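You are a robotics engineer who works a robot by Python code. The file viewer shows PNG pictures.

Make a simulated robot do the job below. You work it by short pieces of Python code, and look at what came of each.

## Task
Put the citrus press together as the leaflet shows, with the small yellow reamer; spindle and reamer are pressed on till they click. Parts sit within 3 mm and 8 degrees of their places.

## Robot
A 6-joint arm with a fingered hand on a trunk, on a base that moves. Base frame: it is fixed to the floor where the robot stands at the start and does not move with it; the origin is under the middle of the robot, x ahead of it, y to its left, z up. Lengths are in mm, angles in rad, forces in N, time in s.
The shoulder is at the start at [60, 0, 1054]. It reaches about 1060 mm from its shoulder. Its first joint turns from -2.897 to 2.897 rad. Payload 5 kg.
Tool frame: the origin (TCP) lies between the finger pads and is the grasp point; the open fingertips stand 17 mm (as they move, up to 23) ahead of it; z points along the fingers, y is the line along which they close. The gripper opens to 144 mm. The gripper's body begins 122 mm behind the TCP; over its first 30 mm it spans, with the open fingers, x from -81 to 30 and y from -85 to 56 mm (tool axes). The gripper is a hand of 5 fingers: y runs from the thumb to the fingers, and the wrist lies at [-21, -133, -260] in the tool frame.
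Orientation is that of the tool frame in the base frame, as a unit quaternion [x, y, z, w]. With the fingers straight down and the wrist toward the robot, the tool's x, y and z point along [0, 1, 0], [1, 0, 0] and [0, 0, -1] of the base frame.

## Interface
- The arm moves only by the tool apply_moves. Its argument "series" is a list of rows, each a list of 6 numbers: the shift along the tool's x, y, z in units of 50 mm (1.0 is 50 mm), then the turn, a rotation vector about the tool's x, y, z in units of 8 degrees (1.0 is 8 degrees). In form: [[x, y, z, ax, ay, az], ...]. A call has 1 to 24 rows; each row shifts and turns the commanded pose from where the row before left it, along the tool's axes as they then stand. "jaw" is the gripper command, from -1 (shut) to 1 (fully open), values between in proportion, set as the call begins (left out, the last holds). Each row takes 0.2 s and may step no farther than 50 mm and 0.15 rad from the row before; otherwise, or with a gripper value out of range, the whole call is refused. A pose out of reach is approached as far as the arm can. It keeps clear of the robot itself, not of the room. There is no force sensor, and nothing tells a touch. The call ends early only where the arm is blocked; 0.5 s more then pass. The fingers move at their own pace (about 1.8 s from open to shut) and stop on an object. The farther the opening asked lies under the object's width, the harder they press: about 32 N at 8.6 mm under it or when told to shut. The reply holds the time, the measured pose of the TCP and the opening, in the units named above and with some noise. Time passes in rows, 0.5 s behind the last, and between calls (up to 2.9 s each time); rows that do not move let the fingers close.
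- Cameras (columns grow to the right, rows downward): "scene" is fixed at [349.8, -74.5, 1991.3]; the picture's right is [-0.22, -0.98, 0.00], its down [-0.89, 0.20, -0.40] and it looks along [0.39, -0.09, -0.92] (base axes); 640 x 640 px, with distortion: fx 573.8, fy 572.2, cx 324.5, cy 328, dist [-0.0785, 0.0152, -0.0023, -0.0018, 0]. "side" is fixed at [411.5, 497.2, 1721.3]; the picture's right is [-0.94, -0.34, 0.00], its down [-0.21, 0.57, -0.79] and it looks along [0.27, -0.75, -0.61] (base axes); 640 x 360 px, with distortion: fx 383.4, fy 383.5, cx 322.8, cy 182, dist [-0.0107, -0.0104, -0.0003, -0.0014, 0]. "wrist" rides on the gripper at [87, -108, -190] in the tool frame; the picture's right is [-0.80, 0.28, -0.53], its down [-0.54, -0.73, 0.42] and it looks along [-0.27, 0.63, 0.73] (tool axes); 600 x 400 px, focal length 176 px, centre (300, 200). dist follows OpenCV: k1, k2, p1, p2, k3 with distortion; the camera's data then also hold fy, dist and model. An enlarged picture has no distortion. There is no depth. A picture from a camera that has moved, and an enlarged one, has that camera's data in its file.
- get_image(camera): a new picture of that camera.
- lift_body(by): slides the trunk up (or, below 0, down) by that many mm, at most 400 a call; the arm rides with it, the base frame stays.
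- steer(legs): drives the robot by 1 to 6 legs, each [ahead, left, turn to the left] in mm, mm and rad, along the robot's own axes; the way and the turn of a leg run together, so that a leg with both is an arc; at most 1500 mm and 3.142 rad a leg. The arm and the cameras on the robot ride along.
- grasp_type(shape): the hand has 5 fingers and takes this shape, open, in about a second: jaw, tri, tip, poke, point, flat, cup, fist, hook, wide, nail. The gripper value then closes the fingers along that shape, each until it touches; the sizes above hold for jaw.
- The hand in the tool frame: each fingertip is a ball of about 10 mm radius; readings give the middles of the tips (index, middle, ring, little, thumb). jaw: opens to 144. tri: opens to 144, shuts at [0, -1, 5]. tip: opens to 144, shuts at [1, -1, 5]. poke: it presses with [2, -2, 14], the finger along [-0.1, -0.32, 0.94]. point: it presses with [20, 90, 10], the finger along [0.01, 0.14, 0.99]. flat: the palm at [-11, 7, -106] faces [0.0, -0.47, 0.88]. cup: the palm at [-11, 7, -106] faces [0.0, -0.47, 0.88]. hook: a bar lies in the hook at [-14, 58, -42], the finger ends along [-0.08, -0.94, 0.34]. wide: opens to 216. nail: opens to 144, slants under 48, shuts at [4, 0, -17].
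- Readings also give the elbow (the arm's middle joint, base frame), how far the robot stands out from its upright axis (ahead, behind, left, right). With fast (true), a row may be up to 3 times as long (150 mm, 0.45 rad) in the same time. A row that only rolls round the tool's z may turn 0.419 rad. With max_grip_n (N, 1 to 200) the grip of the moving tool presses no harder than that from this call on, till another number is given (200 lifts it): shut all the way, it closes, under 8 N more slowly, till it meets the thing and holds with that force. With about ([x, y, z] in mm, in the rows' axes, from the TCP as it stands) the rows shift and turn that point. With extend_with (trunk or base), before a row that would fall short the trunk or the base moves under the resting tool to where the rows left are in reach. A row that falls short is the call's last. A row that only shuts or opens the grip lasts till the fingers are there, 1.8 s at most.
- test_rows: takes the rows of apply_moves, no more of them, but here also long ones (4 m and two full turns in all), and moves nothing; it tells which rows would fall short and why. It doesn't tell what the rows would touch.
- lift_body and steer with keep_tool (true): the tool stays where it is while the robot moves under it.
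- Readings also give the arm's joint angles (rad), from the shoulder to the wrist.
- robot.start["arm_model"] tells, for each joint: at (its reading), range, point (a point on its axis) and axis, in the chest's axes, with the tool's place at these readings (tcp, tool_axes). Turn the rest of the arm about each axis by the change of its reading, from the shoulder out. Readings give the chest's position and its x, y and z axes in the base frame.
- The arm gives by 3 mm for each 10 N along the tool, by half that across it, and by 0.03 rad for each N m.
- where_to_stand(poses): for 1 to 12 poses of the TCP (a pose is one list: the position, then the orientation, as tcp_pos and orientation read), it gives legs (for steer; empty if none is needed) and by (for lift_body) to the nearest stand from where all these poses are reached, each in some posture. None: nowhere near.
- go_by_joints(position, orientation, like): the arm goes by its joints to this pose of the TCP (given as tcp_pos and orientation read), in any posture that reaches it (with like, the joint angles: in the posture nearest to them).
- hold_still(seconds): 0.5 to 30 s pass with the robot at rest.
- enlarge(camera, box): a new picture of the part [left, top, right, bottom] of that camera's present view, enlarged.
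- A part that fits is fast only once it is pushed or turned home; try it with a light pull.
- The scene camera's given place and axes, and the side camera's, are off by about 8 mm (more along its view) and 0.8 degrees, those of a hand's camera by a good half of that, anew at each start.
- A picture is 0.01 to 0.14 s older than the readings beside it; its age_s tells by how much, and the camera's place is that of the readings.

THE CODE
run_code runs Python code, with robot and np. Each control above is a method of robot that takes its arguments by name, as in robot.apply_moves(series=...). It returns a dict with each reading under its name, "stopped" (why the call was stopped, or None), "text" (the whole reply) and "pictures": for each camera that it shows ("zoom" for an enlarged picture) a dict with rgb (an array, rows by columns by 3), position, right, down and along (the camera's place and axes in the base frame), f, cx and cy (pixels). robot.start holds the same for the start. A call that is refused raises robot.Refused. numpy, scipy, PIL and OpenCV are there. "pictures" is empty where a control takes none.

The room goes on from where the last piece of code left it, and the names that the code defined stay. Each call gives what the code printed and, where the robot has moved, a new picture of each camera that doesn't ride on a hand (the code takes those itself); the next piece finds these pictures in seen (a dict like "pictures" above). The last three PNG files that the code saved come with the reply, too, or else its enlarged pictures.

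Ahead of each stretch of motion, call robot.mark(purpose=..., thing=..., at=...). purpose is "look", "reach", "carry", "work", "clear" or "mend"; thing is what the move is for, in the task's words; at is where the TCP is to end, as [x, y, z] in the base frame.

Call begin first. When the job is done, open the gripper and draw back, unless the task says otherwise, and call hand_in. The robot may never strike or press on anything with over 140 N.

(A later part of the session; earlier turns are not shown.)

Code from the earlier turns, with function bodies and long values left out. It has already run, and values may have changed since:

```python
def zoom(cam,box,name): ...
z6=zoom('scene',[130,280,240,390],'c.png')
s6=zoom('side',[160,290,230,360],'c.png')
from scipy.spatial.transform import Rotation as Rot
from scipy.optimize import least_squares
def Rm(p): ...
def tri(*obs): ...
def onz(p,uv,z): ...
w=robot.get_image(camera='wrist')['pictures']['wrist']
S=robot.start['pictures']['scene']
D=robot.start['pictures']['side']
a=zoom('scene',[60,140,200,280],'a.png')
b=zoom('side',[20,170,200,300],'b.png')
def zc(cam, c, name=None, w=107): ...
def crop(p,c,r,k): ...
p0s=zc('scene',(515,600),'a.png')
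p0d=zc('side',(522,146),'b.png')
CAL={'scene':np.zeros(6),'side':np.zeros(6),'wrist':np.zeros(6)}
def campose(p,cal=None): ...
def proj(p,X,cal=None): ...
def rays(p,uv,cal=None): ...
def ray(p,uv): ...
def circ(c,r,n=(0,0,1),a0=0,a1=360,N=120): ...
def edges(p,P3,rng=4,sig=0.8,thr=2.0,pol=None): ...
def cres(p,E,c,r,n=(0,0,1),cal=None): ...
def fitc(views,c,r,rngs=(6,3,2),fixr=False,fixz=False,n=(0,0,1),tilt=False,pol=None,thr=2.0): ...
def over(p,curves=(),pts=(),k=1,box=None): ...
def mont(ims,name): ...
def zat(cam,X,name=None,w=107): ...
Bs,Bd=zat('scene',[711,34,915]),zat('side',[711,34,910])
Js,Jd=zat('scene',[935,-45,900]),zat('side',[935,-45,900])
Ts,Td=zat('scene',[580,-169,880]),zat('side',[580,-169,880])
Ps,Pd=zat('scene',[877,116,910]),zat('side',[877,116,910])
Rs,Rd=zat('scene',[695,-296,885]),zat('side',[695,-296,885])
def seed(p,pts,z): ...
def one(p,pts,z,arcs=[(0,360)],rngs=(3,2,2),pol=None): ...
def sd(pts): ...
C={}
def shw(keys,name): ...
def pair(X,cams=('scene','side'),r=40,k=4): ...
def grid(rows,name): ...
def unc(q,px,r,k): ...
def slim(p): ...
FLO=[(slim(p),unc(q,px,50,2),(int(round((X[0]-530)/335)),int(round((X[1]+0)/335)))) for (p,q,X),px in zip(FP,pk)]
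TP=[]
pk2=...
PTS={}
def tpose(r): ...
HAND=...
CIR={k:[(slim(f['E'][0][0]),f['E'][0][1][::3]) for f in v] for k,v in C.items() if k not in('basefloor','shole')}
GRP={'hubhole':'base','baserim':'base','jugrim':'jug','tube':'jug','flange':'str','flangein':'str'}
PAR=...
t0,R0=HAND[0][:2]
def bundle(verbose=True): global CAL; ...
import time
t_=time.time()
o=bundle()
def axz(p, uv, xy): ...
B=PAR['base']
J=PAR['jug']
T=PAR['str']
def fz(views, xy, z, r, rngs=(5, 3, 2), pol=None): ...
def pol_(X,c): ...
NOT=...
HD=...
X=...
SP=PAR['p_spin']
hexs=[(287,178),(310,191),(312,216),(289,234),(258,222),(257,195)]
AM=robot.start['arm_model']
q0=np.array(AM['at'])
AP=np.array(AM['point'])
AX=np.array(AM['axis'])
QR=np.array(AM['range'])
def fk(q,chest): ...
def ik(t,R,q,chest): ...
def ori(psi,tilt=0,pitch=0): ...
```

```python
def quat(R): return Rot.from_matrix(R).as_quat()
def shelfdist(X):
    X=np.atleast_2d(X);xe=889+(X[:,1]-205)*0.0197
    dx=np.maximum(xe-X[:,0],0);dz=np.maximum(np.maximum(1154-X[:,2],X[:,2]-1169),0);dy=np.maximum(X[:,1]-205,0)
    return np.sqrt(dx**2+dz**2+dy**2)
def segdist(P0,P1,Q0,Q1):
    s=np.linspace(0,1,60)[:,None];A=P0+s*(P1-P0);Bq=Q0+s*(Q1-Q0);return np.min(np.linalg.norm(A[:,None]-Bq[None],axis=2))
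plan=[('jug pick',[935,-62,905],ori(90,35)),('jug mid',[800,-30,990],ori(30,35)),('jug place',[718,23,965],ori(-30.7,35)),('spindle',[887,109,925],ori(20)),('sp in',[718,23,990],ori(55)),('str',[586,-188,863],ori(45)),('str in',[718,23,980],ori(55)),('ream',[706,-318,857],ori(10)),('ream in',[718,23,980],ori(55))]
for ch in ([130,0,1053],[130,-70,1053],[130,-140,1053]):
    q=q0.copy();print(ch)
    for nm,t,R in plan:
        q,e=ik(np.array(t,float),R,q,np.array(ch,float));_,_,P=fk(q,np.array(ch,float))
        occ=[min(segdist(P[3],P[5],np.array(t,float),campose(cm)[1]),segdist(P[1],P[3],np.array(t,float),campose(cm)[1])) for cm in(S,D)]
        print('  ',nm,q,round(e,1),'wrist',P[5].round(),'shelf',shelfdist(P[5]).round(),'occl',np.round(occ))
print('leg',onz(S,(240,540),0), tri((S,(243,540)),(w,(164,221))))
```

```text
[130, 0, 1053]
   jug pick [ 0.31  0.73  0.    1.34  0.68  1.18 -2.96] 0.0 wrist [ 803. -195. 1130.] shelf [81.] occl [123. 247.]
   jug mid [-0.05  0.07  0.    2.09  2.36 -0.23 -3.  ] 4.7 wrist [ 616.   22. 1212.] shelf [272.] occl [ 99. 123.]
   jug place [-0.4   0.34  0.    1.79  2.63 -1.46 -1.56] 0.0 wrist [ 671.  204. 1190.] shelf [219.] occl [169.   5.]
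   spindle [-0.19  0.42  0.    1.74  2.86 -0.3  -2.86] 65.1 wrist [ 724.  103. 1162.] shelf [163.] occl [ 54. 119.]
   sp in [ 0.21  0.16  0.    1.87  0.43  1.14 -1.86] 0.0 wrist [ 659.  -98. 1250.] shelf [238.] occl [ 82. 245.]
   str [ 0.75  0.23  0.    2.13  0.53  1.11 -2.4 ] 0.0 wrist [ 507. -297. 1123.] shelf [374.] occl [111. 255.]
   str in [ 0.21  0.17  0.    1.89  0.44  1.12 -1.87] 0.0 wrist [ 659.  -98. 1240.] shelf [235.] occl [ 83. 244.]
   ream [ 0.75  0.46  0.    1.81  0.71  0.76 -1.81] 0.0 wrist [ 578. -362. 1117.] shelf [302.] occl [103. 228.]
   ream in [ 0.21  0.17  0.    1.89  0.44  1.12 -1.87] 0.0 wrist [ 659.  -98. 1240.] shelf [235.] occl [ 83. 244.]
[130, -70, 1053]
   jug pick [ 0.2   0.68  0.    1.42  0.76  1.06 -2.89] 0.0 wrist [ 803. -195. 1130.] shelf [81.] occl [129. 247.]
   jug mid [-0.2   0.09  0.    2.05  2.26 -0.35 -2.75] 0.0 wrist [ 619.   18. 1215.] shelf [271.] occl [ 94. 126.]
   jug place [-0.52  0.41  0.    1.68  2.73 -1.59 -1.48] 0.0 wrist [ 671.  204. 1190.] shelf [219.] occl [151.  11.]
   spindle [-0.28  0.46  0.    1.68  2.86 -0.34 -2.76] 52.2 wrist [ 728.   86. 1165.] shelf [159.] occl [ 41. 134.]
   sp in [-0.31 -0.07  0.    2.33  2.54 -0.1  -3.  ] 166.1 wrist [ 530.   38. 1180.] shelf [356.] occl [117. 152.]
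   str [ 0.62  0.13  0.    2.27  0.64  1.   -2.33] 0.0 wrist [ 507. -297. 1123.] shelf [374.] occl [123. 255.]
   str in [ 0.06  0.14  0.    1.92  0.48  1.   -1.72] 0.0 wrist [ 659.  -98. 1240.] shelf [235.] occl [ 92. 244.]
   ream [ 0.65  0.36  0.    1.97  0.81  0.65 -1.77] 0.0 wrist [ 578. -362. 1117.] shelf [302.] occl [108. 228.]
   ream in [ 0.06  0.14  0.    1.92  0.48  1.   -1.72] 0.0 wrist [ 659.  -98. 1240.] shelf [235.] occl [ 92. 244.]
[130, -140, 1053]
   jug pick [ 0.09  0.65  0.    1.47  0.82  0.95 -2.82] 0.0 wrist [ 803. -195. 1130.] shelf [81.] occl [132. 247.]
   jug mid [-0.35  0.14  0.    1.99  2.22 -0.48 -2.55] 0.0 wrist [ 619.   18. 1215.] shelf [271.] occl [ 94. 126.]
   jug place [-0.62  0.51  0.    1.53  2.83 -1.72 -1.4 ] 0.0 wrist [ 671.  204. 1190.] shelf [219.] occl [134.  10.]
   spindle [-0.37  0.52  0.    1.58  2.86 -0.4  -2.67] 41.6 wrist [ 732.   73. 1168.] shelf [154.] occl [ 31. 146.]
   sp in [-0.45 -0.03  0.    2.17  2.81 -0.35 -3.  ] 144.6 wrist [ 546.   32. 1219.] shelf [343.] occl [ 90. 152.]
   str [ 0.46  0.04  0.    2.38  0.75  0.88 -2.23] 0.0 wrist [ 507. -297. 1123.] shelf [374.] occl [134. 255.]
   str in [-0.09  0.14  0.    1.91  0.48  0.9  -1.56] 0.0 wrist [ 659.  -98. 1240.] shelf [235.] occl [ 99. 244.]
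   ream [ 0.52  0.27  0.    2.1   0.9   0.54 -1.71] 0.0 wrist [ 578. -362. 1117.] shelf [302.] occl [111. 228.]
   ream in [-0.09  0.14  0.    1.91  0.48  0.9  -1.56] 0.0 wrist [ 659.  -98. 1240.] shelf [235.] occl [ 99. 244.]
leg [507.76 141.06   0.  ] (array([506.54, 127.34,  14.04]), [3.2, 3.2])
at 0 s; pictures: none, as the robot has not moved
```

```python
from scipy.spatial.transform import Slerp
def sweep(plan,ch,q,n=8,show=True):
    ch=np.array(ch,float);prev=None;out=[]
    for nm,t,R in plan:
        t=np.array(t,float);mn=9;mx=0;me=0
        if prev is not None:
            sl=Slerp([0,1],Rot.from_matrix([prev[1],R]))
            for s in np.linspace(0,1,n+1)[1:]:
                q2,e=ik(prev[0]+s*(t-prev[0]),sl(s).as_matrix(),q,ch);mx=max(mx,np.abs(q2-q).max());q=q2;mn=min(mn,abs(q[5]));me=max(me,e)
        else: q,me=ik(t,R,q,ch)
        prev=(t,R);_,_,P=fk(q,ch)
        occ=[min(segdist(P[3],P[5],t,campose(cm)[1]),segdist(P[1],P[3],t,campose(cm)[1])) for cm in(S,D)]
        if show:print('  %-10s'%nm,q,'err',round(me,1),'minJ6',round(mn,2),'maxstep',round(mx,2),'elbow',P[3].round(),'shelf',shelfdist(P[5]).round(),'occl',np.round(occ))
    return q
for dz in(-130,-200):
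    ch=[130,-60,1053+dz];print(ch)
    pl=[('start',[405,-324,1129+dz],ori(0)),('jug pre',[860,-62,990],ori(85,35)),('jug pick',[935,-62,905],ori(85,35)),('jug mid',[800,-30,1000],ori(30,35)),('jug place',[718,23,965],ori(-35.7,35)),('up',[730,40,1040],ori(-20,20)),('spindle',[887,109,925],ori(20)),('sp in',[718,23,990],ori(55)),('str',[586,-188,863],ori(45)),('str in',[718,23,980],ori(55)),('ream',[706,-318,857],ori(10)),('ream in',[718,23,980],ori(55))]
    sweep(pl,ch,q0.copy())
```

```text
[130, -60, 923]
  start      [ 1.29 -0.44  0.    2.11  0.17  1.58 -1.87] err 0.0 minJ6 9 maxstep 0 elbow [ 158.   51. 1260.] shelf [613.] occl [139. 208.]
  jug pre    [ 0.23  0.27  0.    1.49  0.51  1.25 -2.58] err 0.0 minJ6 1.17 maxstep 0.2 elbow [ 318.  -90. 1254.] shelf [171.] occl [122. 248.]
  jug pick   [ 0.2   0.52  0.    1.34  0.59  1.15 -2.62] err 0.0 minJ6 1.15 maxstep 0.03 elbow [ 396. -102. 1210.] shelf [92.] occl [121. 239.]
  jug mid    [-0.18 -0.03  0.    1.83 -0.61  0.65 -0.44] err 0.0 minJ6 0.51 maxstep 0.4 elbow [ 216.  -55. 1278.] shelf [273.] occl [ 93. 126.]
  jug place  [-0.49  0.34  0.    1.45 -1.45  1.91  0.39] err 0.0 minJ6 0.77 maxstep 0.29 elbow [ 327.   14. 1243.] shelf [203.] occl [155.   7.]
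  up         [-0.45  0.1   0.    1.51 -1.16  1.56  0.33] err 0.0 minJ6 1.56 maxstep 0.05 elbow [ 257.  -28. 1271.] shelf [287.] occl [126.  51.]
  spindle    [-0.18  0.42  0.    1.36 -0.07  0.85 -0.48] err 0.0 minJ6 0.85 maxstep 0.18 elbow [ 366.  -29. 1231.] shelf [118.] occl [ 25. 174.]
  sp in      [ 0.08  0.06  0.    1.67  0.23  1.34 -1.6 ] err 0.0 minJ6 0.87 maxstep 0.16 elbow [ 249.  -65. 1274.] shelf [238.] occl [ 93. 245.]
  str        [ 0.64 -0.07  0.    2.12  0.36  1.31 -2.14] err 0.0 minJ6 1.3 maxstep 0.09 elbow [ 201.  -68. 1279.] shelf [374.] occl [123. 254.]
  str in     [ 0.08  0.06  0.    1.69  0.25  1.31 -1.61] err 0.0 minJ6 1.29 maxstep 0.08 elbow [ 250.  -65. 1274.] shelf [235.] occl [ 93. 244.]
  ream       [ 0.66  0.19  0.    1.83  0.45  0.9  -1.5 ] err 0.0 minJ6 0.9 maxstep 0.08 elbow [ 274. -125. 1263.] shelf [302.] occl [108. 228.]
  ream in    [ 0.08  0.06  0.    1.69  0.25  1.31 -1.61] err 0.0 minJ6 0.96 maxstep 0.08 elbow [ 250.  -65. 1274.] shelf [235.] occl [ 93. 244.]
[130, -60, 853]
  start      [ 1.29 -0.44  0.    2.11  0.17  1.58 -1.87] err 0.0 minJ6 9 maxstep 0 elbow [ 158.   51. 1190.] shelf [607.] occl [139. 202.]
  jug pre    [ 0.23  0.26  0.    1.33  0.4   1.4  -2.49] err 0.0 minJ6 1.27 maxstep 0.23 elbow [ 317.  -90. 1184.] shelf [171.] occl [122. 248.]
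  jug pick   [ 0.2   0.5   0.    1.21  0.47  1.27 -2.52] err 0.0 minJ6 1.27 maxstep 0.03 elbow [ 389. -101. 1146.] shelf [92.] occl [121. 239.]
  jug mid    [-0.18 -0.04  0.    1.67 -0.57  0.83 -0.6 ] err 0.0 minJ6 0.71 maxstep 0.31 elbow [ 214.  -56. 1208.] shelf [273.] occl [ 93. 126.]
  jug place  [-0.49  0.33  0.    1.3  -1.54  2.07  0.18] err 0.0 minJ6 0.93 maxstep 0.26 elbow [ 324.   12. 1175.] shelf [204.] occl [157.   8.]
  up         [-0.45  0.13  0.    1.31 -1.21  1.74  0.14] err 0.0 minJ6 1.74 maxstep 0.05 elbow [ 266.  -23. 1199.] shelf [287.] occl [127.  51.]
  spindle    [-0.18  0.41  0.    1.2  -0.15  1.05 -0.5 ] err 0.0 minJ6 1.05 maxstep 0.15 elbow [ 364.  -29. 1162.] shelf [118.] occl [ 25. 174.]
  sp in      [ 0.08  0.06  0.    1.49  0.13  1.52 -1.57] err 0.0 minJ6 1.07 maxstep 0.14 elbow [ 251.  -65. 1204.] shelf [238.] occl [ 94. 243.]
  str        [ 0.64 -0.13  0.    2.01  0.25  1.48 -2.07] err 0.0 minJ6 1.47 maxstep 0.1 elbow [ 184.  -56. 1209.] shelf [374.] occl [124. 249.]
  str in     [ 0.08  0.06  0.    1.52  0.15  1.49 -1.57] err 0.0 minJ6 1.45 maxstep 0.09 elbow [ 250.  -65. 1204.] shelf [235.] occl [ 95. 242.]
  ream       [ 0.66  0.14  0.    1.72  0.32  1.06 -1.41] err 0.0 minJ6 1.06 maxstep 0.08 elbow [ 260. -114. 1198.] shelf [302.] occl [108. 228.]
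  ream in    [ 0.08  0.06  0.    1.52  0.15  1.49 -1.57] err 0.0 minJ6 1.12 maxstep 0.08 elbow [ 250.  -65. 1204.] shelf [235.] occl [ 95. 242.]
at 0 s; pictures: none, as the robot has not moved
```

```python
robot.mark(purpose='reach',thing='jug',at=[935,-62,910])
r=robot.grasp_type(shape='tri');print(r['text'])
LAST=r
t,R=tpose(r)
k1=zat('side',t+R@[0,0,-60],'a.png',w=140);k2=zat('scene',t+R@[-20,30,-60],'b.png',w=150);k3=zat('wrist',t+R@[0,0,-20],'c.png',w=300)
```

```text
time_s: 0.9
tcp_pos: [274.8, -264.4, 1129.7]
orientation: [0.707, 0.707, 0.0, -0.001]
opening: 142.1
shape: tri
fingertips: [[11.4, 80.6, 5.2], [-12.8, 82.0, 6.1], [-35.7, -9.8, -71.2], [-51.8, -13.2, -78.9], [0.4, -83.3, 3.0]]
joint angles: [1.293, -0.438, 0.0, 2.107, 0.173, 1.58, -1.873]
elbow: [30.3, 107.1, 1391.7]
trunk travel left (down, up): [-463.0, 127.0]
robot x, y, heading: [1.8, -2.9, -0.0]
stands out: [383.0, 319.0, 319.0, 354.0]
chest position: [0.4, 0.7, 1053.1]
chest axes: [[1.0, 0.0, 0.0002], [0.0, 1.0, 0.0], [-0.0002, 0.0, 1.0]]
at 1 s; pictures: scene, side, a.png, b.png, c.png
```

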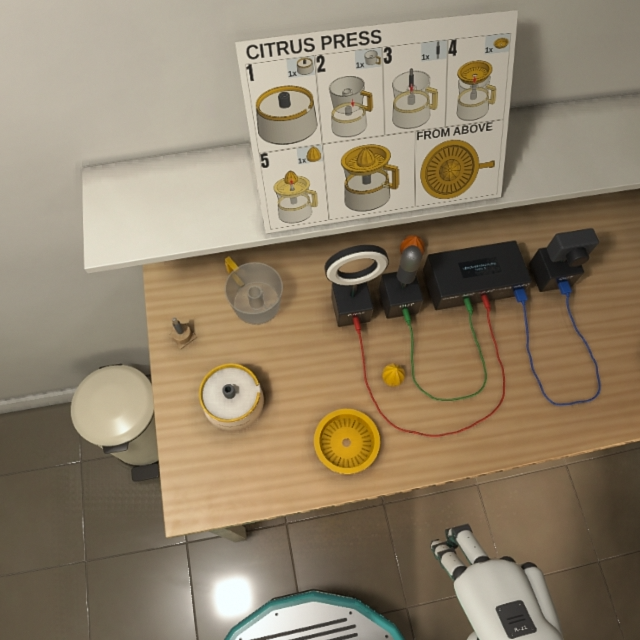

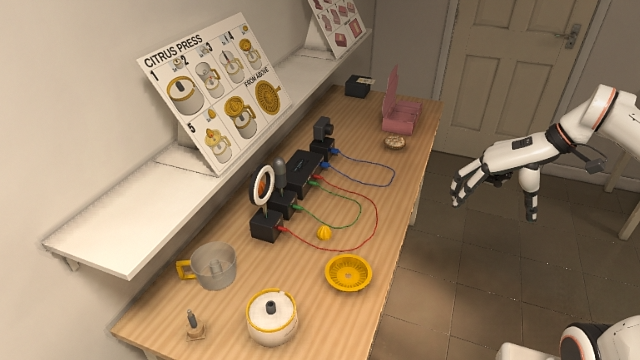

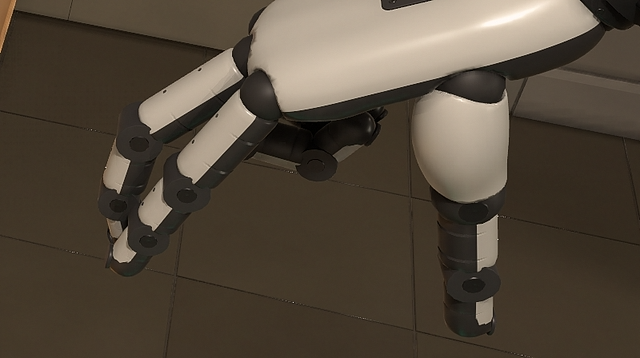

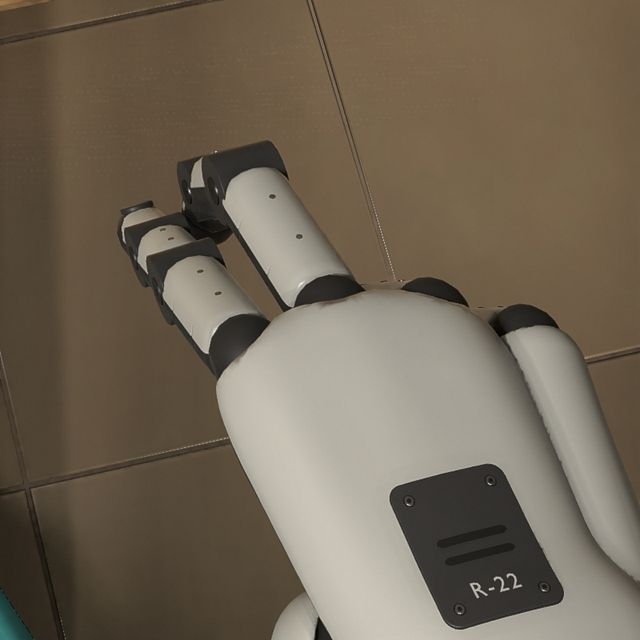

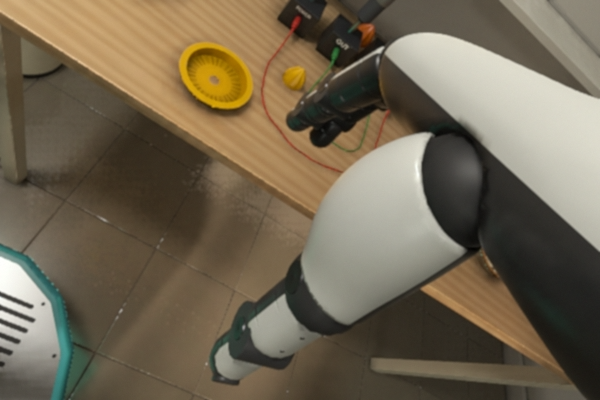

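```python
def intool(p,uv,x,t,R):
    o,d=ray(p,uv);o=R.T@(o-t);d=R.T@d;return o+d*(x-o[0])/d[0]
for nm,uv,x in [('idx DIP',(148,241),20),('idx PIP',(186,195),20),('idx knuckle',(260,95),12),('mid DIP',(118,205),-4),('mid PIP',(139,144),-4),('ring DIP',(316,164),-26),('thumb IP',(473,285),11),('thumb MP',(473,210),12),('thumb base',(473,85),5)]:
    print(nm,intool(k1,uv,x,t,R))
def ball(p,c,r=10):
    o=campose(p)[1];return circ(c,r,n=c-o,N=40)
tips=[t+R@np.array(x) for x in r['fingertips']]
k4=zat('wrist',tips[4],w=100);k5=zat('wrist',tips[0],w=100)
over(k1,[ball(k1,x) for x in tips],k=2).save('a.png')
mont([over(k,[ball(k,x) for x in tips]) for k in(k4,k5)],'b.png')
```

```text
idx DIP [ 20.    70.12 -16.87]
idx PIP [ 20.    58.87 -49.89]
idx knuckle [  12.     38.94 -110.13]
mid DIP [ -4.    87.15 -17.59]
mid PIP [ -4.    84.92 -57.95]
ring DIP [-26.    -1.02 -52.14]
thumb IP [ 11.   -79.87 -25.42]
thumb MP [ 12.   -66.46 -69.32]
thumb base [   5.    -47.75 -132.21]
at 1 s; pictures: a.png, b.png
```

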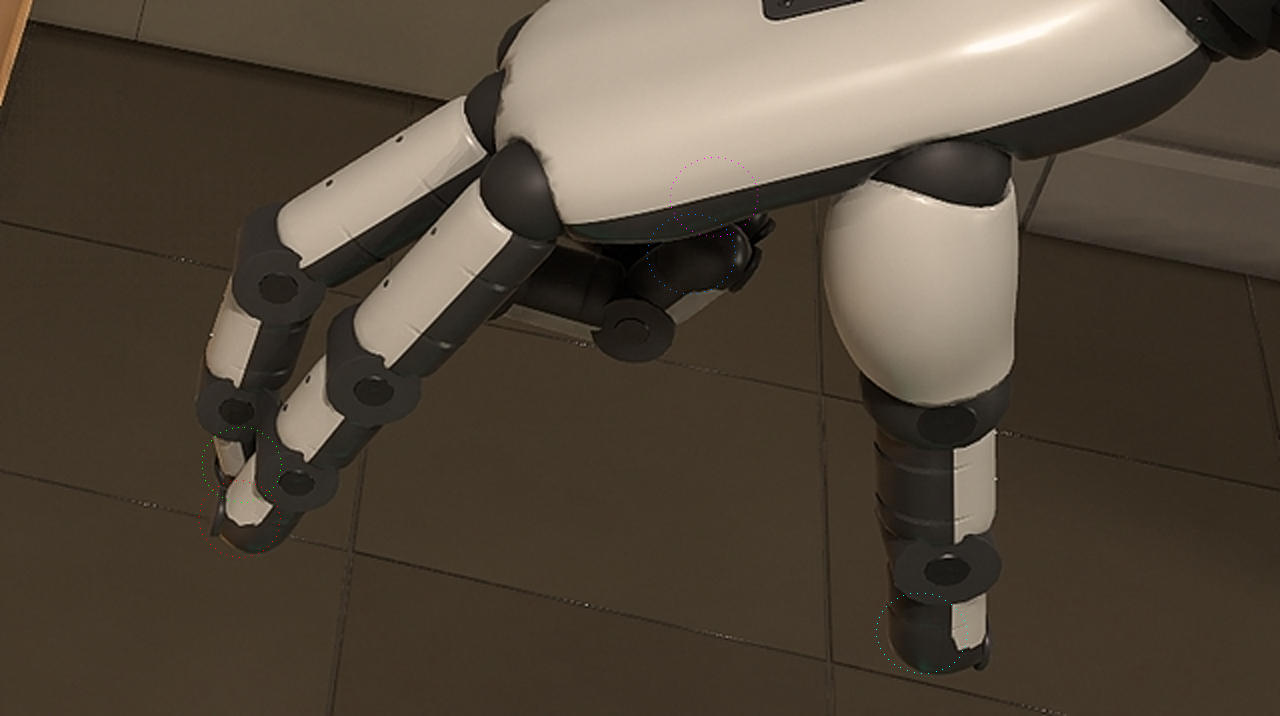

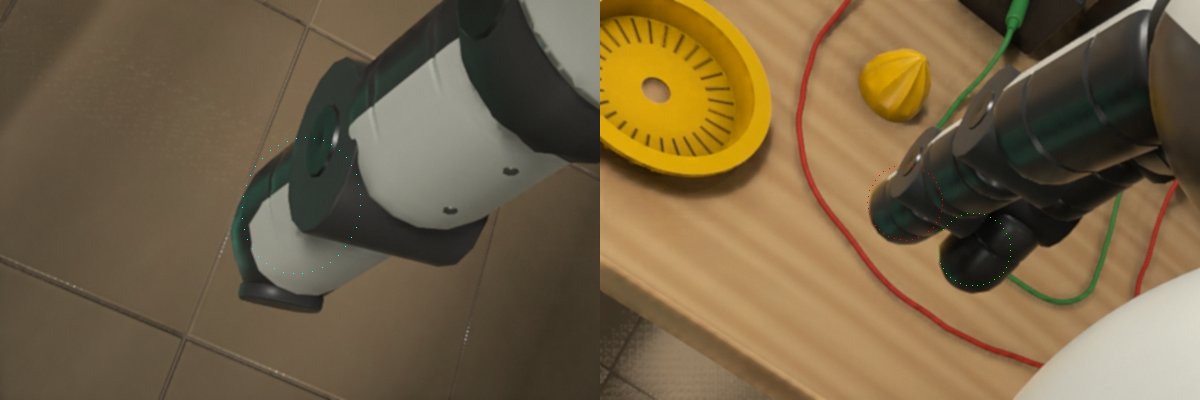

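```python
TIPOBS=[(0,slim(k1),np.array(r['fingertips'][4]),np.array([933,630.])/2)]
robot.mark(purpose='reach',thing='jug',at=[935,-62,908])
r=robot.steer(legs=[[130,-60,0]]);print(r['text'])
def screwpics(r):
    t,R=tpose(r);X=t+PAR['screws'].reshape(4,3)@R.T;out=[]
    for cam in('scene','side'):
        p=zat(cam,X.mean(0));out.append((p,proj(p,X)))
    return t,R,out
SCR=[screwpics(r)]
r=robot.lift_body(by=-150);print(r['text'])
SCR.append(screwpics(r));LAST=r
def showscr(items,name):
    grid([[crop(p,np.round(uv.mean(0)).astype(int),130 if p['cam']=='scene' else 65,2 if p['cam']=='scene' else 4) for p,uv in it[2]] for it in items],name)
showscr(SCR,'a.png')
for it in SCR:
    for p,uv in it[2]:
        r_,k_=(130,2) if p['cam']=='scene' else (65,4)
        print(p['cam'],((uv-np.round(uv.mean(0))+r_+0.5)*k_-0.5).round().tolist())
```

```text
time_s: 2.3
tcp_pos: [404.2, -323.9, 1130.0]
orientation: [0.707, 0.707, 0.0, -0.001]
opening: 142.1
shape: tri
fingertips: [[12.6, 81.0, 5.2], [-12.8, 82.0, 6.1], [-34.9, -10.0, -77.9], [-51.5, -12.5, -88.0], [0.4, -83.3, 3.0]]
joint angles: [1.293, -0.436, 0.0, 2.107, 0.171, 1.58, -1.873]
elbow: [159.4, 48.2, 1390.1]
trunk travel left (down, up): [-463.0, 127.0]
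robot x, y, heading: [128.0, -58.9, -0.003]
stands out: [382.0, 319.0, 319.0, 354.0]
chest position: [129.5, -59.6, 1054.6]
chest axes: [[1.0, 0.0, 0.0006], [0.0, 1.0, -0.0003], [-0.0006, 0.0003, 1.0]]
time_s: 4.7
tcp_pos: [405.6, -324.2, 978.8]
orientation: [0.707, 0.707, 0.0, -0.001]
opening: 142.1
shape: tri
fingertips: [[12.6, 81.0, 5.2], [-12.8, 82.0, 6.1], [-34.9, -10.0, -77.9], [-51.5, -12.5, -88.0], [0.4, -83.3, 3.0]]
joint angles: [1.295, -0.438, 0.0, 2.107, 0.173, 1.581, -1.876]
elbow: [159.8, 52.9, 1240.7]
trunk travel left (down, up): [-313.0, 277.0]
robot x, y, heading: [128.2, -59.0, -0.003]
stands out: [382.0, 319.0, 319.0, 354.0]
chest position: [129.4, -60.4, 904.6]
chest axes: [[1.0, 0.0, 0.0002], [0.0, 1.0, 0.0], [-0.0002, 0.0, 1.0]]
scene [[84.0, 171.0], [298.0, 123.0], [221.0, 401.0], [442.0, 348.0]]
side [[93.0, 373.0], [116.0, 263.0], [413.0, 266.0], [428.0, 151.0]]
scene [[118.0, 184.0], [298.0, 143.0], [220.0, 380.0], [405.0, 336.0]]
side [[108.0, 364.0], [134.0, 240.0], [392.0, 289.0], [412.0, 160.0]]
at 5 s; pictures: scene, side, a.png
```

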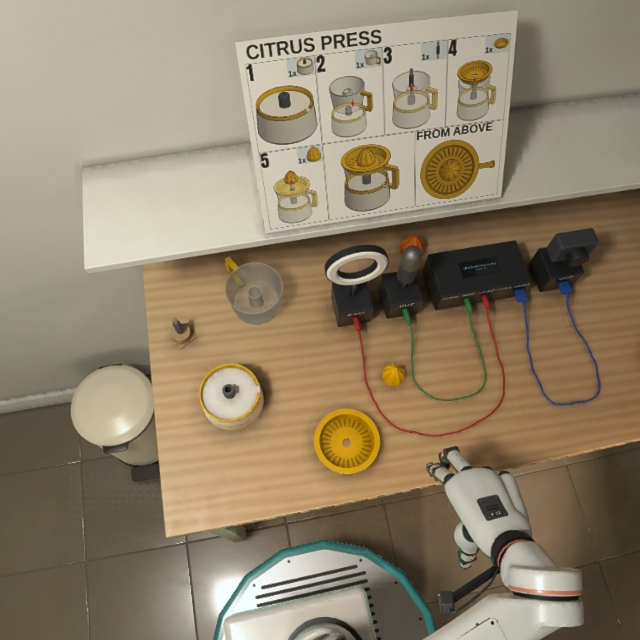

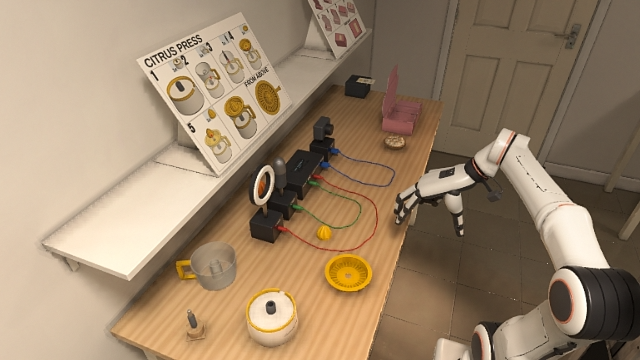

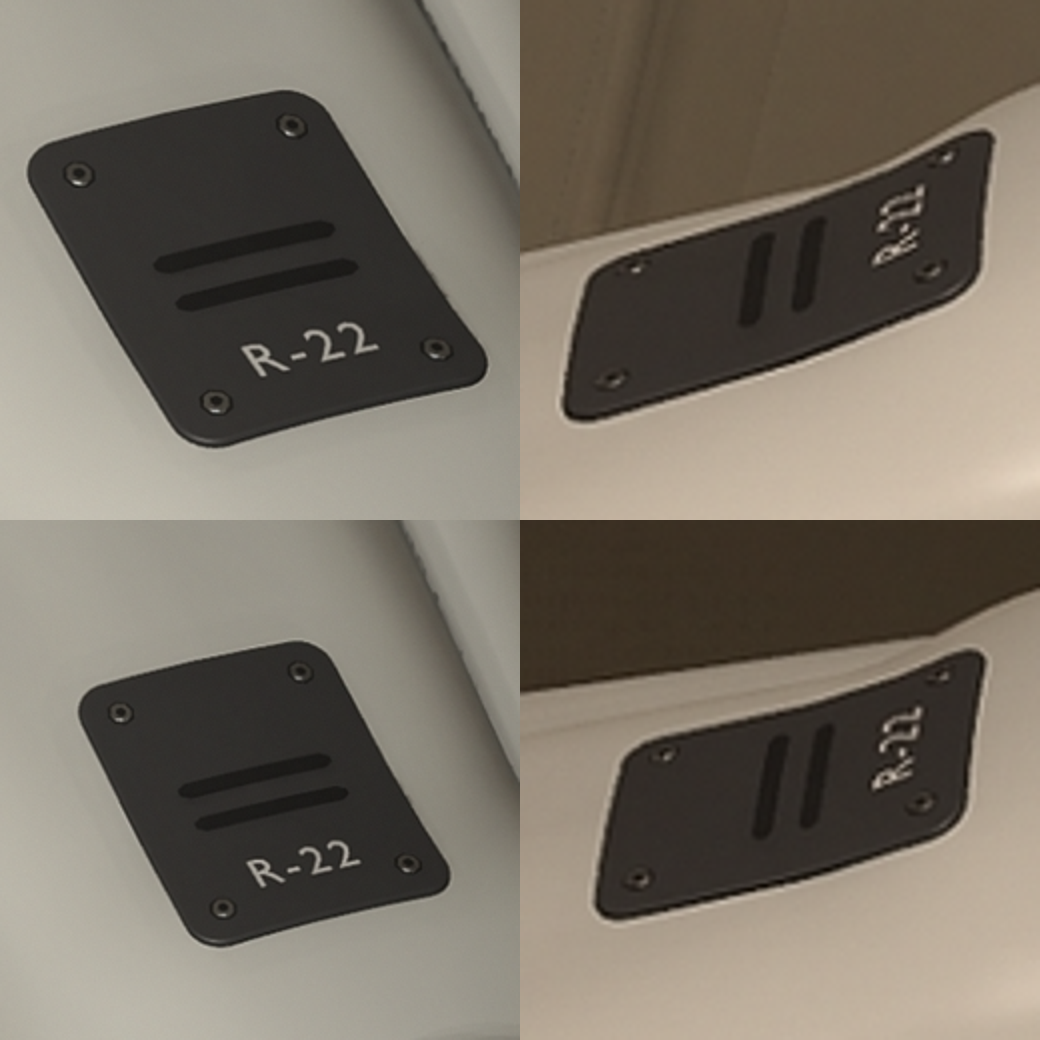

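```python
def addscr(it,picks):
    ob=[]
    for (p,uv),pk_ in zip(it[2],picks):
        r_,k_=(130,2) if p['cam']=='scene' else (65,4)
        for j,px in enumerate(pk_):
            if px is not None: ob.append((slim(p),j,unc(np.round(uv.mean(0)).astype(int),px,r_,k_)))
    HAND.append((it[0],it[1],ob));return len(HAND)-1
addscr(SCR[0],[[(78,174),(291,125),(216,402),(435,348)],[(92,378),(115,265),(410,270),(426,156)]])
st=addscr(SCR[1],[[(120,192),(300,152),(223,388),(407,343)],[(119,357),(144,232),(400,282),(420,155)]])
def cc(k): return np.r_[PAR[GRP[k]],PAR['c_'+k][0]],PAR['c_'+k][1]
W={}
for nm,X in [('str',cc('flange')[0]),('base',cc('baserim')[0]),('jug',cc('jugrim')[0]),('ream',PAR['p_ream'])]:
    W[nm]=zat('wrist',X,w=100);W[nm]['stop']=st
grid([[over(W['str'],[circ(*cc('flangein')),circ(*cc('flange'))]),over(W['base'],[circ(*cc('hubhole'),N=20),circ(*cc('baserim')),PAR['p_spin']])],[over(W['jug'],[circ(*cc('jugrim')),circ(*cc('tube'),N=30)]),over(W['ream'],[PAR['p_ream']])]],'a.png')
```

```text
at 5 s; pictures: a.png
```

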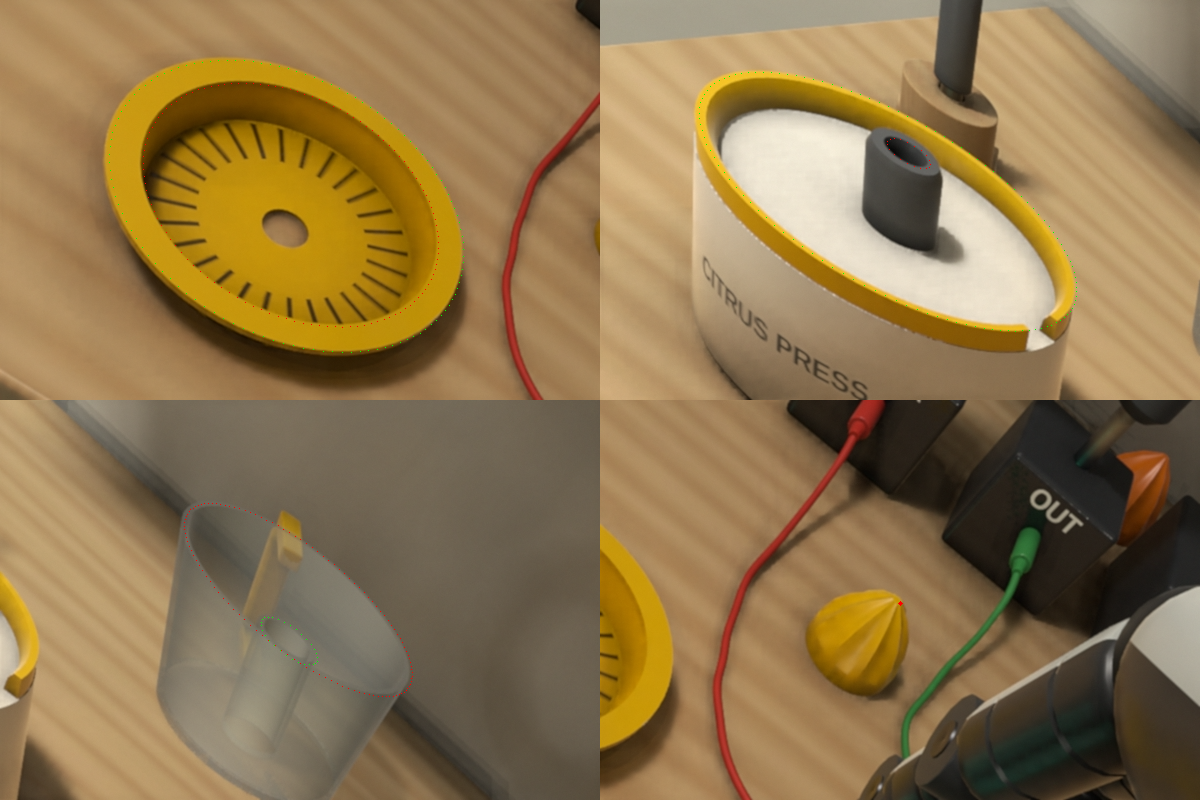

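```python
POL={'hubhole':(1,1,1),'baserim':(0,0,1),'jugrim':(-1,-1,-1),'tube':(-1,-1,-1),'flange':(0,0,1),'flangein':(1,1,0)}
def addcir(k,p,arcs=[(0,360)],rngs=(5,3,2),step=3):
    c,r_=cc(k);f=fitc([(p,arcs)],c,r_,rngs,fixz=True,fixr=True,pol=POL[k],thr=1.)
    print(k,f['c']-c,round(f['med'],2),f['cnt'])
    E=f['E'][0][1];E=E[np.abs(cres(p,E,f['c'],r_))<0.6]
    CIR[k].append((slim(p),E[::step]));return f
addcir('flangein',W['str']);addcir('hubhole',W['base'],step=6);addcir('baserim',W['base'],[(-50,100)]);addcir('jugrim',W['jug'])
o=bundle()
CMD=[np.array([405.0,-324.0,979.5]),ori(0)]
def smooth_path(way,vmax=42,wmax=0.14,blend=0.35,minrows=1,ease=True):
    # way: list of (pos,R) after the current commanded pose; returns timed poses with rounded corners
    P=[CMD[0]]+[np.array(w_[0],float) for w_ in way];Q=[CMD[1]]+[w_[1] for w_ in way]
    L=[max(np.linalg.norm(P[i+1]-P[i])/vmax,np.linalg.norm(Rot.from_matrix(Q[i].T@Q[i+1]).as_rotvec())/wmax,1e-3) for i in range(len(way))]
    T=np.r_[0,np.cumsum(L)];sl=Slerp(T,Rot.from_matrix(Q));P=np.array(P)
    def at(s): s=np.clip(s,0,T[-1]);return np.stack([np.interp(s,T,P[:,k]) for k in range(3)],-1),sl(s)
    def atb(s):
        if len(L)==1: p_,q_=at(np.array([s]));return p_[0],q_[0].as_matrix()
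        i=1+np.argmin(np.abs(T[1:-1]-s));h=min(blend*min(L[i-1],L[i]),s,T[-1]-s)
        p_,q_=at(s+np.linspace(-h,h,9));return p_.mean(0),q_.mean().as_matrix()
    n=max(minrows,int(np.ceil(T[-1]+(2 if ease and T[-1]>1.5 else 0))))
    v=np.ones(n)
    if ease and n>=4: v[0]=0.4;v[1]=0.8;v[-1]=0.25;v[-2]=0.6
    s=np.cumsum(v)/v.sum()*T[-1]
    return [atb(x) for x in s]
def torows(poses):
    p,R=CMD;rows=[]
    for p2,R2 in poses:
        rows.append(np.r_[R.T@(p2-p)/50,np.degrees(Rot.from_matrix(R.T@R2).as_rotvec())/8].tolist());p,R=p2,R2
    return rows
def report(r):
    t,R=tpose(r)
    print('t',r['time_s'],'stopped',r['stopped'],'tcp',t,'err',t-CMD[0],'rot err deg',np.degrees(Rot.from_matrix(R@CMD[1].T).as_rotvec()),'open',r['opening'],'\n tips',r['fingertips'],'q',r['joint angles'],'chest',r['chest position'])
def go(poses,**kw):
    global LAST
    for i in range(0,len(poses),24):
        ch=poses[i:i+24];r=robot.apply_moves(series=torows(ch),**kw);CMD[0],CMD[1]=ch[-1];LAST=r;report(r)
        if r['stopped']: print(r['text']);break
    return r
def check(poses):
    q=np.array(LAST['joint angles']);ch=np.array(LAST['chest position']);Q=[];sd_=[]
    hb=np.array([[-60,-30,-180],[10,-30,-180],[-70,20,-125],[20,40,-120],[-20,60,-120],[-20,0,-162],[-60,-70,-205],[15,-70,-205],[87,-108,-190],[-21,-70,-225]])
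    for p,R in poses:
        q,e=ik(p,R,q,ch);Q.append(np.r_[q,e]);sd_.append([shelfdist(p+hb@R.T).min(),shelfdist(p+R@[-21,-133,-260])[0]])
    Q=np.array(Q);print('rows',len(poses),'qmin',Q.min(0),'qmax',Q.max(0),'maxstep',np.abs(np.diff(Q,axis=0)).max().round(2) if len(Q)>1 else 0,'shelf hand/wrist',np.min(sd_,0))
    print(robot.test_rows(series=torows(poses[:24]))['text'])
PSI,TILT=85,35
Rg=ori(PSI,TILT)
def jugTCP():
    c=cc('jugrim')[0];fwd=np.array([np.sin(np.radians(PSI)),-np.cos(np.radians(PSI)),0])
    return c-2.5*fwd+1.0*Rg[:,1]+[0,0,-9]
G=jugTCP();pre=G-75*Rg[:,2];print(G,pre)
path=smooth_path([(pre-[110,15,-25],ori(PSI-12,TILT-5)),(pre,Rg)]);check(path)
```

```text
flangein [0.22 1.2  0.  ] 0.12 [120]
hubhole [-0.32  0.97  0.  ] 0.11 [120]
baserim [-1.15  0.44  0.  ] 0.03 [35]
jugrim [-0.32  1.77  0.  ] 0.13 [91]
{'prior': 0.55, 'floor': 0.46, 'pts': 0.58, 'cir': 0.29, 'hand': 0.61, 'hp': 0.45}
scene [-0.14 -0.8   0.78] [-5.11 -4.57 -8.99] +- [0.07 0.1  0.22] [3.97 4.02 5.31]
side [-0.21  0.09  0.11] [ 0.4   5.95 -1.39] +- [0.05 0.19 0.15] [4.32 3.67 5.51]
wrist [ 0.39  0.12 -0.2 ] [ 2.71  1.02 -2.1 ] +- [0.15 0.13 0.19] [3.84 3.5  4.38]
floor [530.5  -15.21  -0.02 333.91] +- [4.35 4.38 0.   0.86]
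base [719.2   24.28] +- [4.1  4.45]
jug [936.07 -60.68] +- [4.19 4.84]
str [ 586.23 -186.86] +- [4.14 4.22]
c_hubhole [927.62   6.69] +- [2.83 0.05]
c_baserim [910.55  59.31] +- [2.82 0.2 ]
c_jugrim [917.77  62.19] +- [2.85 0.18]
c_tube [897.68  15.92] +- [2.83 0.07]
c_flange [863.89  65.59] +- [2.7  0.21]
c_flangein [863.67  54.95] +- [2.7  0.16]
p_l0 [1038.66 -522.11 1439.8 ] +- [4.71 5.12 3.93]
p_l1 [ 891.45 -511.79 1185.32] +- [4.6  4.79 3.4 ]
p_l2 [ 896.22 -108.56 1184.95] +- [4.16 4.74 3.34]
p_spin [887.95 110.47 935.26] +- [4.2  4.81 2.85]
p_ream [ 706.51 -317.45  885.9 ] +- [4.27 4.4  2.81]
screws [  -5.56   -6.35 -164.88  -29.89   -6.32 -164.85   -5.63  -32.22 -181.18  -29.79  -31.97 -181.5 ] +- [4.05 4.24 3.46 4.06]
h0 [ 0.06 -0.02  0.06] [ 0.12 -0.1  -0.13] +- [0.09 0.08 0.09] [0.47 0.51 0.43]
h1 [-0.01  0.04  0.02] [ 0.3   0.2  -0.29] +- [0.11 0.11 0.11] [0.47 0.46 0.43]
h2 [-0.03 -0.   -0.1 ] [-0.47 -0.14  0.5 ] +- [0.09 0.08 0.09] [0.46 0.44 0.5 ]
[933.66 -59.47 908.77] [890.81 -55.72 970.21]
rows 16 qmin [ 0.21 -0.47  0.    1.38  0.19  1.16 -2.54  0.  ] qmax [ 1.25  0.35  0.    2.14  0.49  1.56 -1.88  0.  ] maxstep 0.12 shelf hand/wrist [ 41.45 136.24]
would fall short: row 1, 2, 3, 4, 5, 6, 7 (row 1: the arm would meet the robot's body; short by 14.0 mm and 0.035 rad; another posture of the arm reaches the last pose; with extend_with the robot looks for a place from which the rows are in reach)
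fingertips at the last pose, as now bent (base frame): [[890.0, 25.0, 959.0], [912.0, 24.0, 973.0], [874.0, -65.0, 1054.0], [881.0, -67.0, 1072.0], [885.0, -139.0, 968.0]]
at 5 s; pictures: scene, side
```

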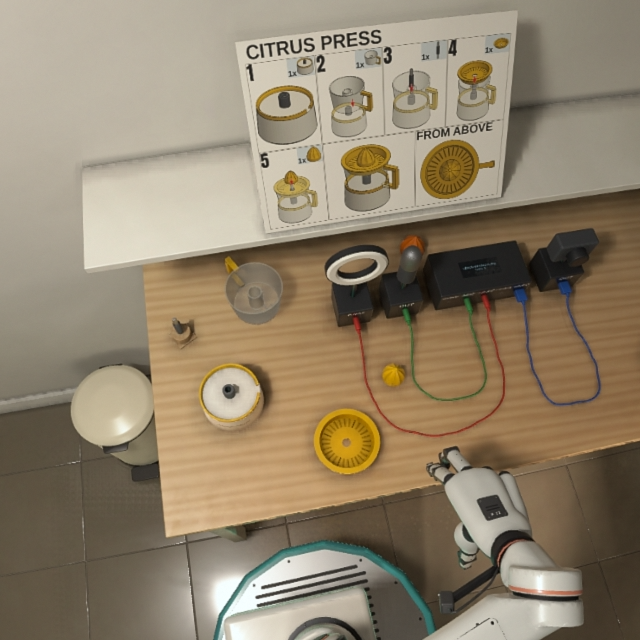

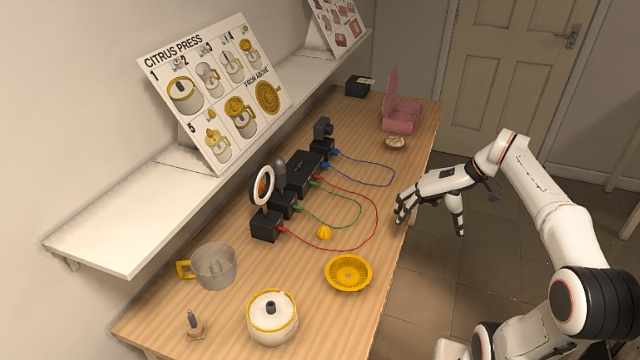

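```python
for wp in [([560,-300,985],ori(10,0)),([540,-320,990],ori(0,0)),([560,-300,985],ori(30,5))]:
    path=smooth_path([wp,(pre-[100,20,-22],ori(PSI-12,TILT-5)),(pre,Rg)]);check(path)
```

```text
rows 17 qmin [ 0.21 -0.43  0.    1.38  0.18  1.16 -2.54  0.  ] qmax [ 1.24  0.35  0.    2.1   0.49  1.55 -1.64  0.  ] maxstep 0.12 shelf hand/wrist [ 41.46 136.24]
would fall short: row 1 (row 1: the arm would meet the robot's body; short by 9.0 mm and 0.017 rad; another posture of the arm reaches the last pose; with extend_with the robot looks for a place from which the rows are in reach)
fingertips at the last pose, as now bent (base frame): [[890.0, 25.0, 959.0], [912.0, 25.0, 973.0], [873.0, -65.0, 1054.0], [881.0, -67.0, 1072.0], [885.0, -139.0, 968.0]]
rows 18 qmin [ 0.21 -0.43  0.    1.38  0.18  1.14 -2.54  0.  ] qmax [ 1.24  0.35  0.    2.1   0.49  1.54 -1.51  0.  ] maxstep 0.13 shelf hand/wrist [ 41.44 136.24]
would fall short: row 1 (row 1: the arm would meet the robot's body; short by 11.0 mm and 0.0 rad; another posture of the arm reaches the last pose; with extend_with the robot looks for a place from which the rows are in reach)
fingertips at the last pose, as now bent (base frame): [[890.0, 25.0, 959.0], [912.0, 24.0, 973.0], [874.0, -65.0, 1054.0], [881.0, -68.0, 1072.0], [885.0, -139.0, 968.0]]
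rows 16 qmin [ 0.21 -0.42  0.    1.38  0.18  1.18 -2.54  0.  ] qmax [ 1.24  0.35  0.    2.09  0.49  1.57 -1.88  0.  ] maxstep 0.12 shelf hand/wrist [ 41.46 136.24]
every row is in reach
fingertips at the last pose, as now bent (base frame): [[890.0, 25.0, 958.0], [912.0, 24.0, 973.0], [874.0, -65.0, 1054.0], [881.0, -67.0, 1071.0], [885.0, -139.0, 967.0]]
at 5 s; pictures: scene, side
```

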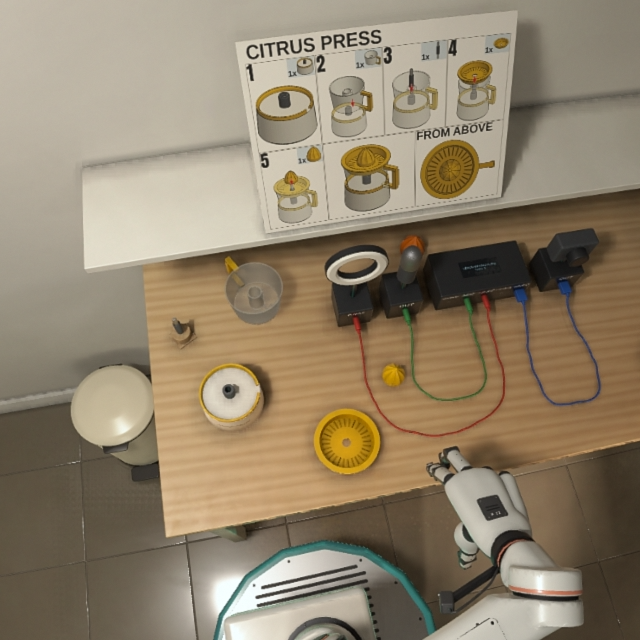

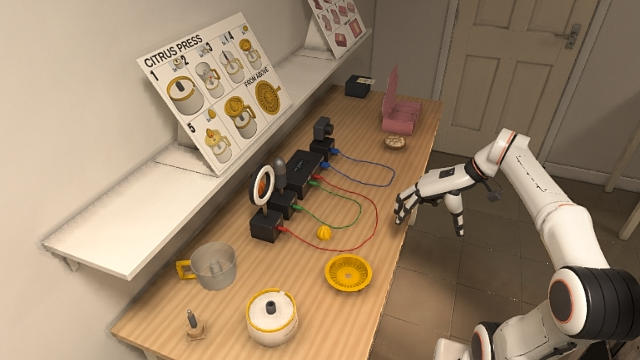

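```python
robot.mark(purpose='reach',thing='jug',at=G.round().tolist())
r=go(path)
it=screwpics(r);showscr([it],'a.png')
for p,uv in it[2]:
    r_,k_=(130,2) if p['cam']=='scene' else (65,4)
    print(p['cam'],((uv-np.round(uv.mean(0))+r_+0.5)*k_-0.5).round().tolist())
ww=robot.get_image(camera='wrist')['pictures']['wrist'];ww['cam']='wrist'
over(ww,[circ(*cc('jugrim')),circ(*cc('baserim')),circ(*cc('flangein')),PAR['p_spin']],k=2).save('b.png')
```

```text
t 9.1 stopped None tcp [889.8 -55.4 970.4] err [-1.01  0.32  0.19] rot err deg [-0.16 -0.19  0.14] open 142.1 
 tips [[12.6, 81.0, 5.2], [-12.8, 82.0, 6.1], [-34.9, -10.0, -77.9], [-51.5, -12.5, -88.0], [0.4, -83.3, 3.0]] q [0.209, 0.346, 0.0, 1.386, 0.492, 1.257, -2.548] chest [130.5, -59.7, 903.9]
scene [[182.0, 344.0], [162.0, 178.0], [358.0, 342.0], [337.0, 175.0]]
side [[248.0, 463.0], [58.0, 298.0], [461.0, 227.0], [275.0, 63.0]]
at 9 s; pictures: scene, side, a.png, b.png
```

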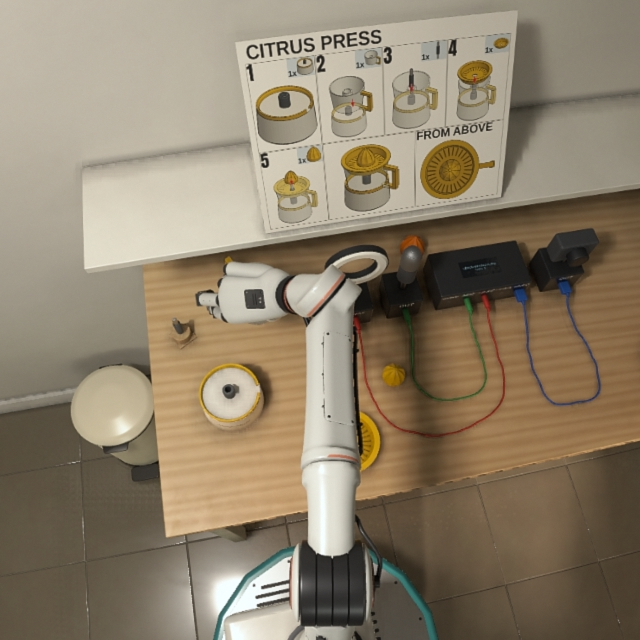

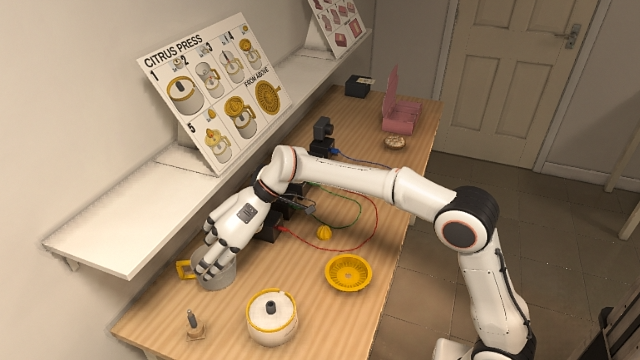

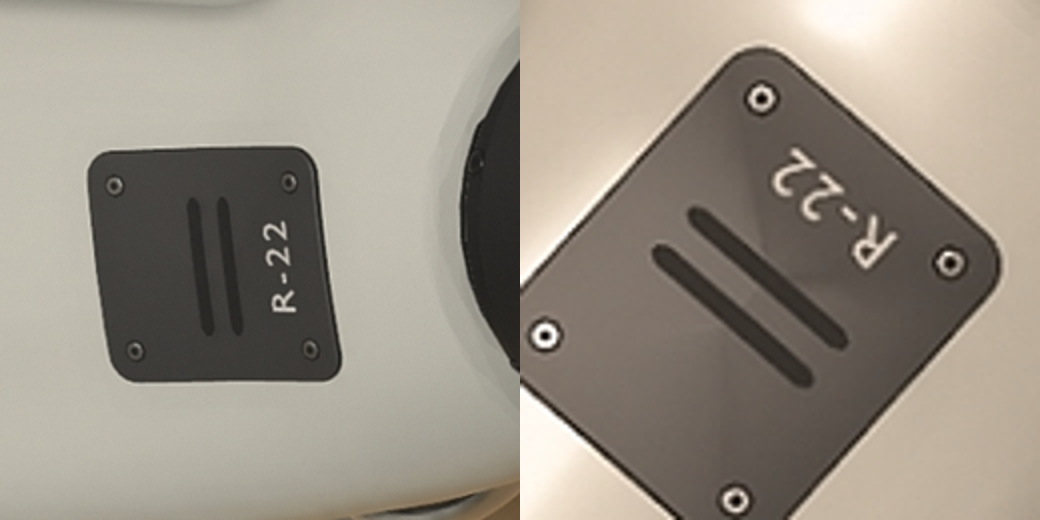

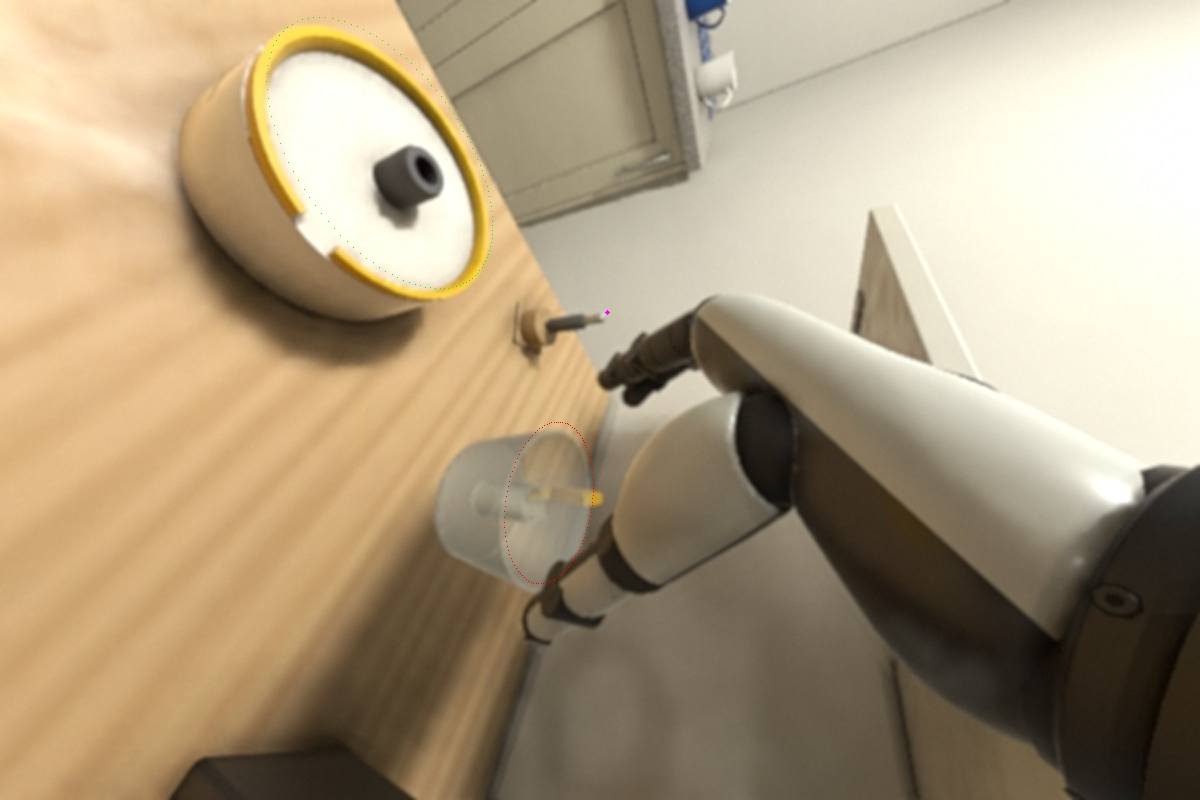

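```python
st=addscr(it,[[(135,350),(114,185),(310,349),(289,182)],[(215,499),(25,336),(430,263),(241,98)]])
o=bundle(False)
W={}
for nm,X,wd in [('hub',cc('hubhole')[0],100),('base',cc('baserim')[0],230),('jug',cc('jugrim')[0],140),('spin',PAR['p_spin'],100)]:
    W[nm]=zat('wrist',X,w=wd);W[nm]['stop']=st
grid([[over(W['hub'],[circ(*cc('hubhole'),N=40)]),over(W['base'],[circ(*cc('baserim'))])],[over(W['jug'],[circ(*cc('jugrim')),circ(*cc('tube'),N=30)]),over(W['spin'],[PAR['p_spin']])]],'a.png')
print(proj(W['spin'],PAR['p_spin']),PAR['base'],PAR['jug'],PAR['c_jugrim'],PAR['screws'])
```

```text
[[300.45 202.13]] [722.79  21.06] [939.36 -63.92] [917.23  62.12] [  -8.11   -2.55 -163.79  -32.37   -2.51 -163.79   -8.14  -28.37 -180.1   -32.31  -28.14 -180.37]
at 9 s; pictures: a.png
```

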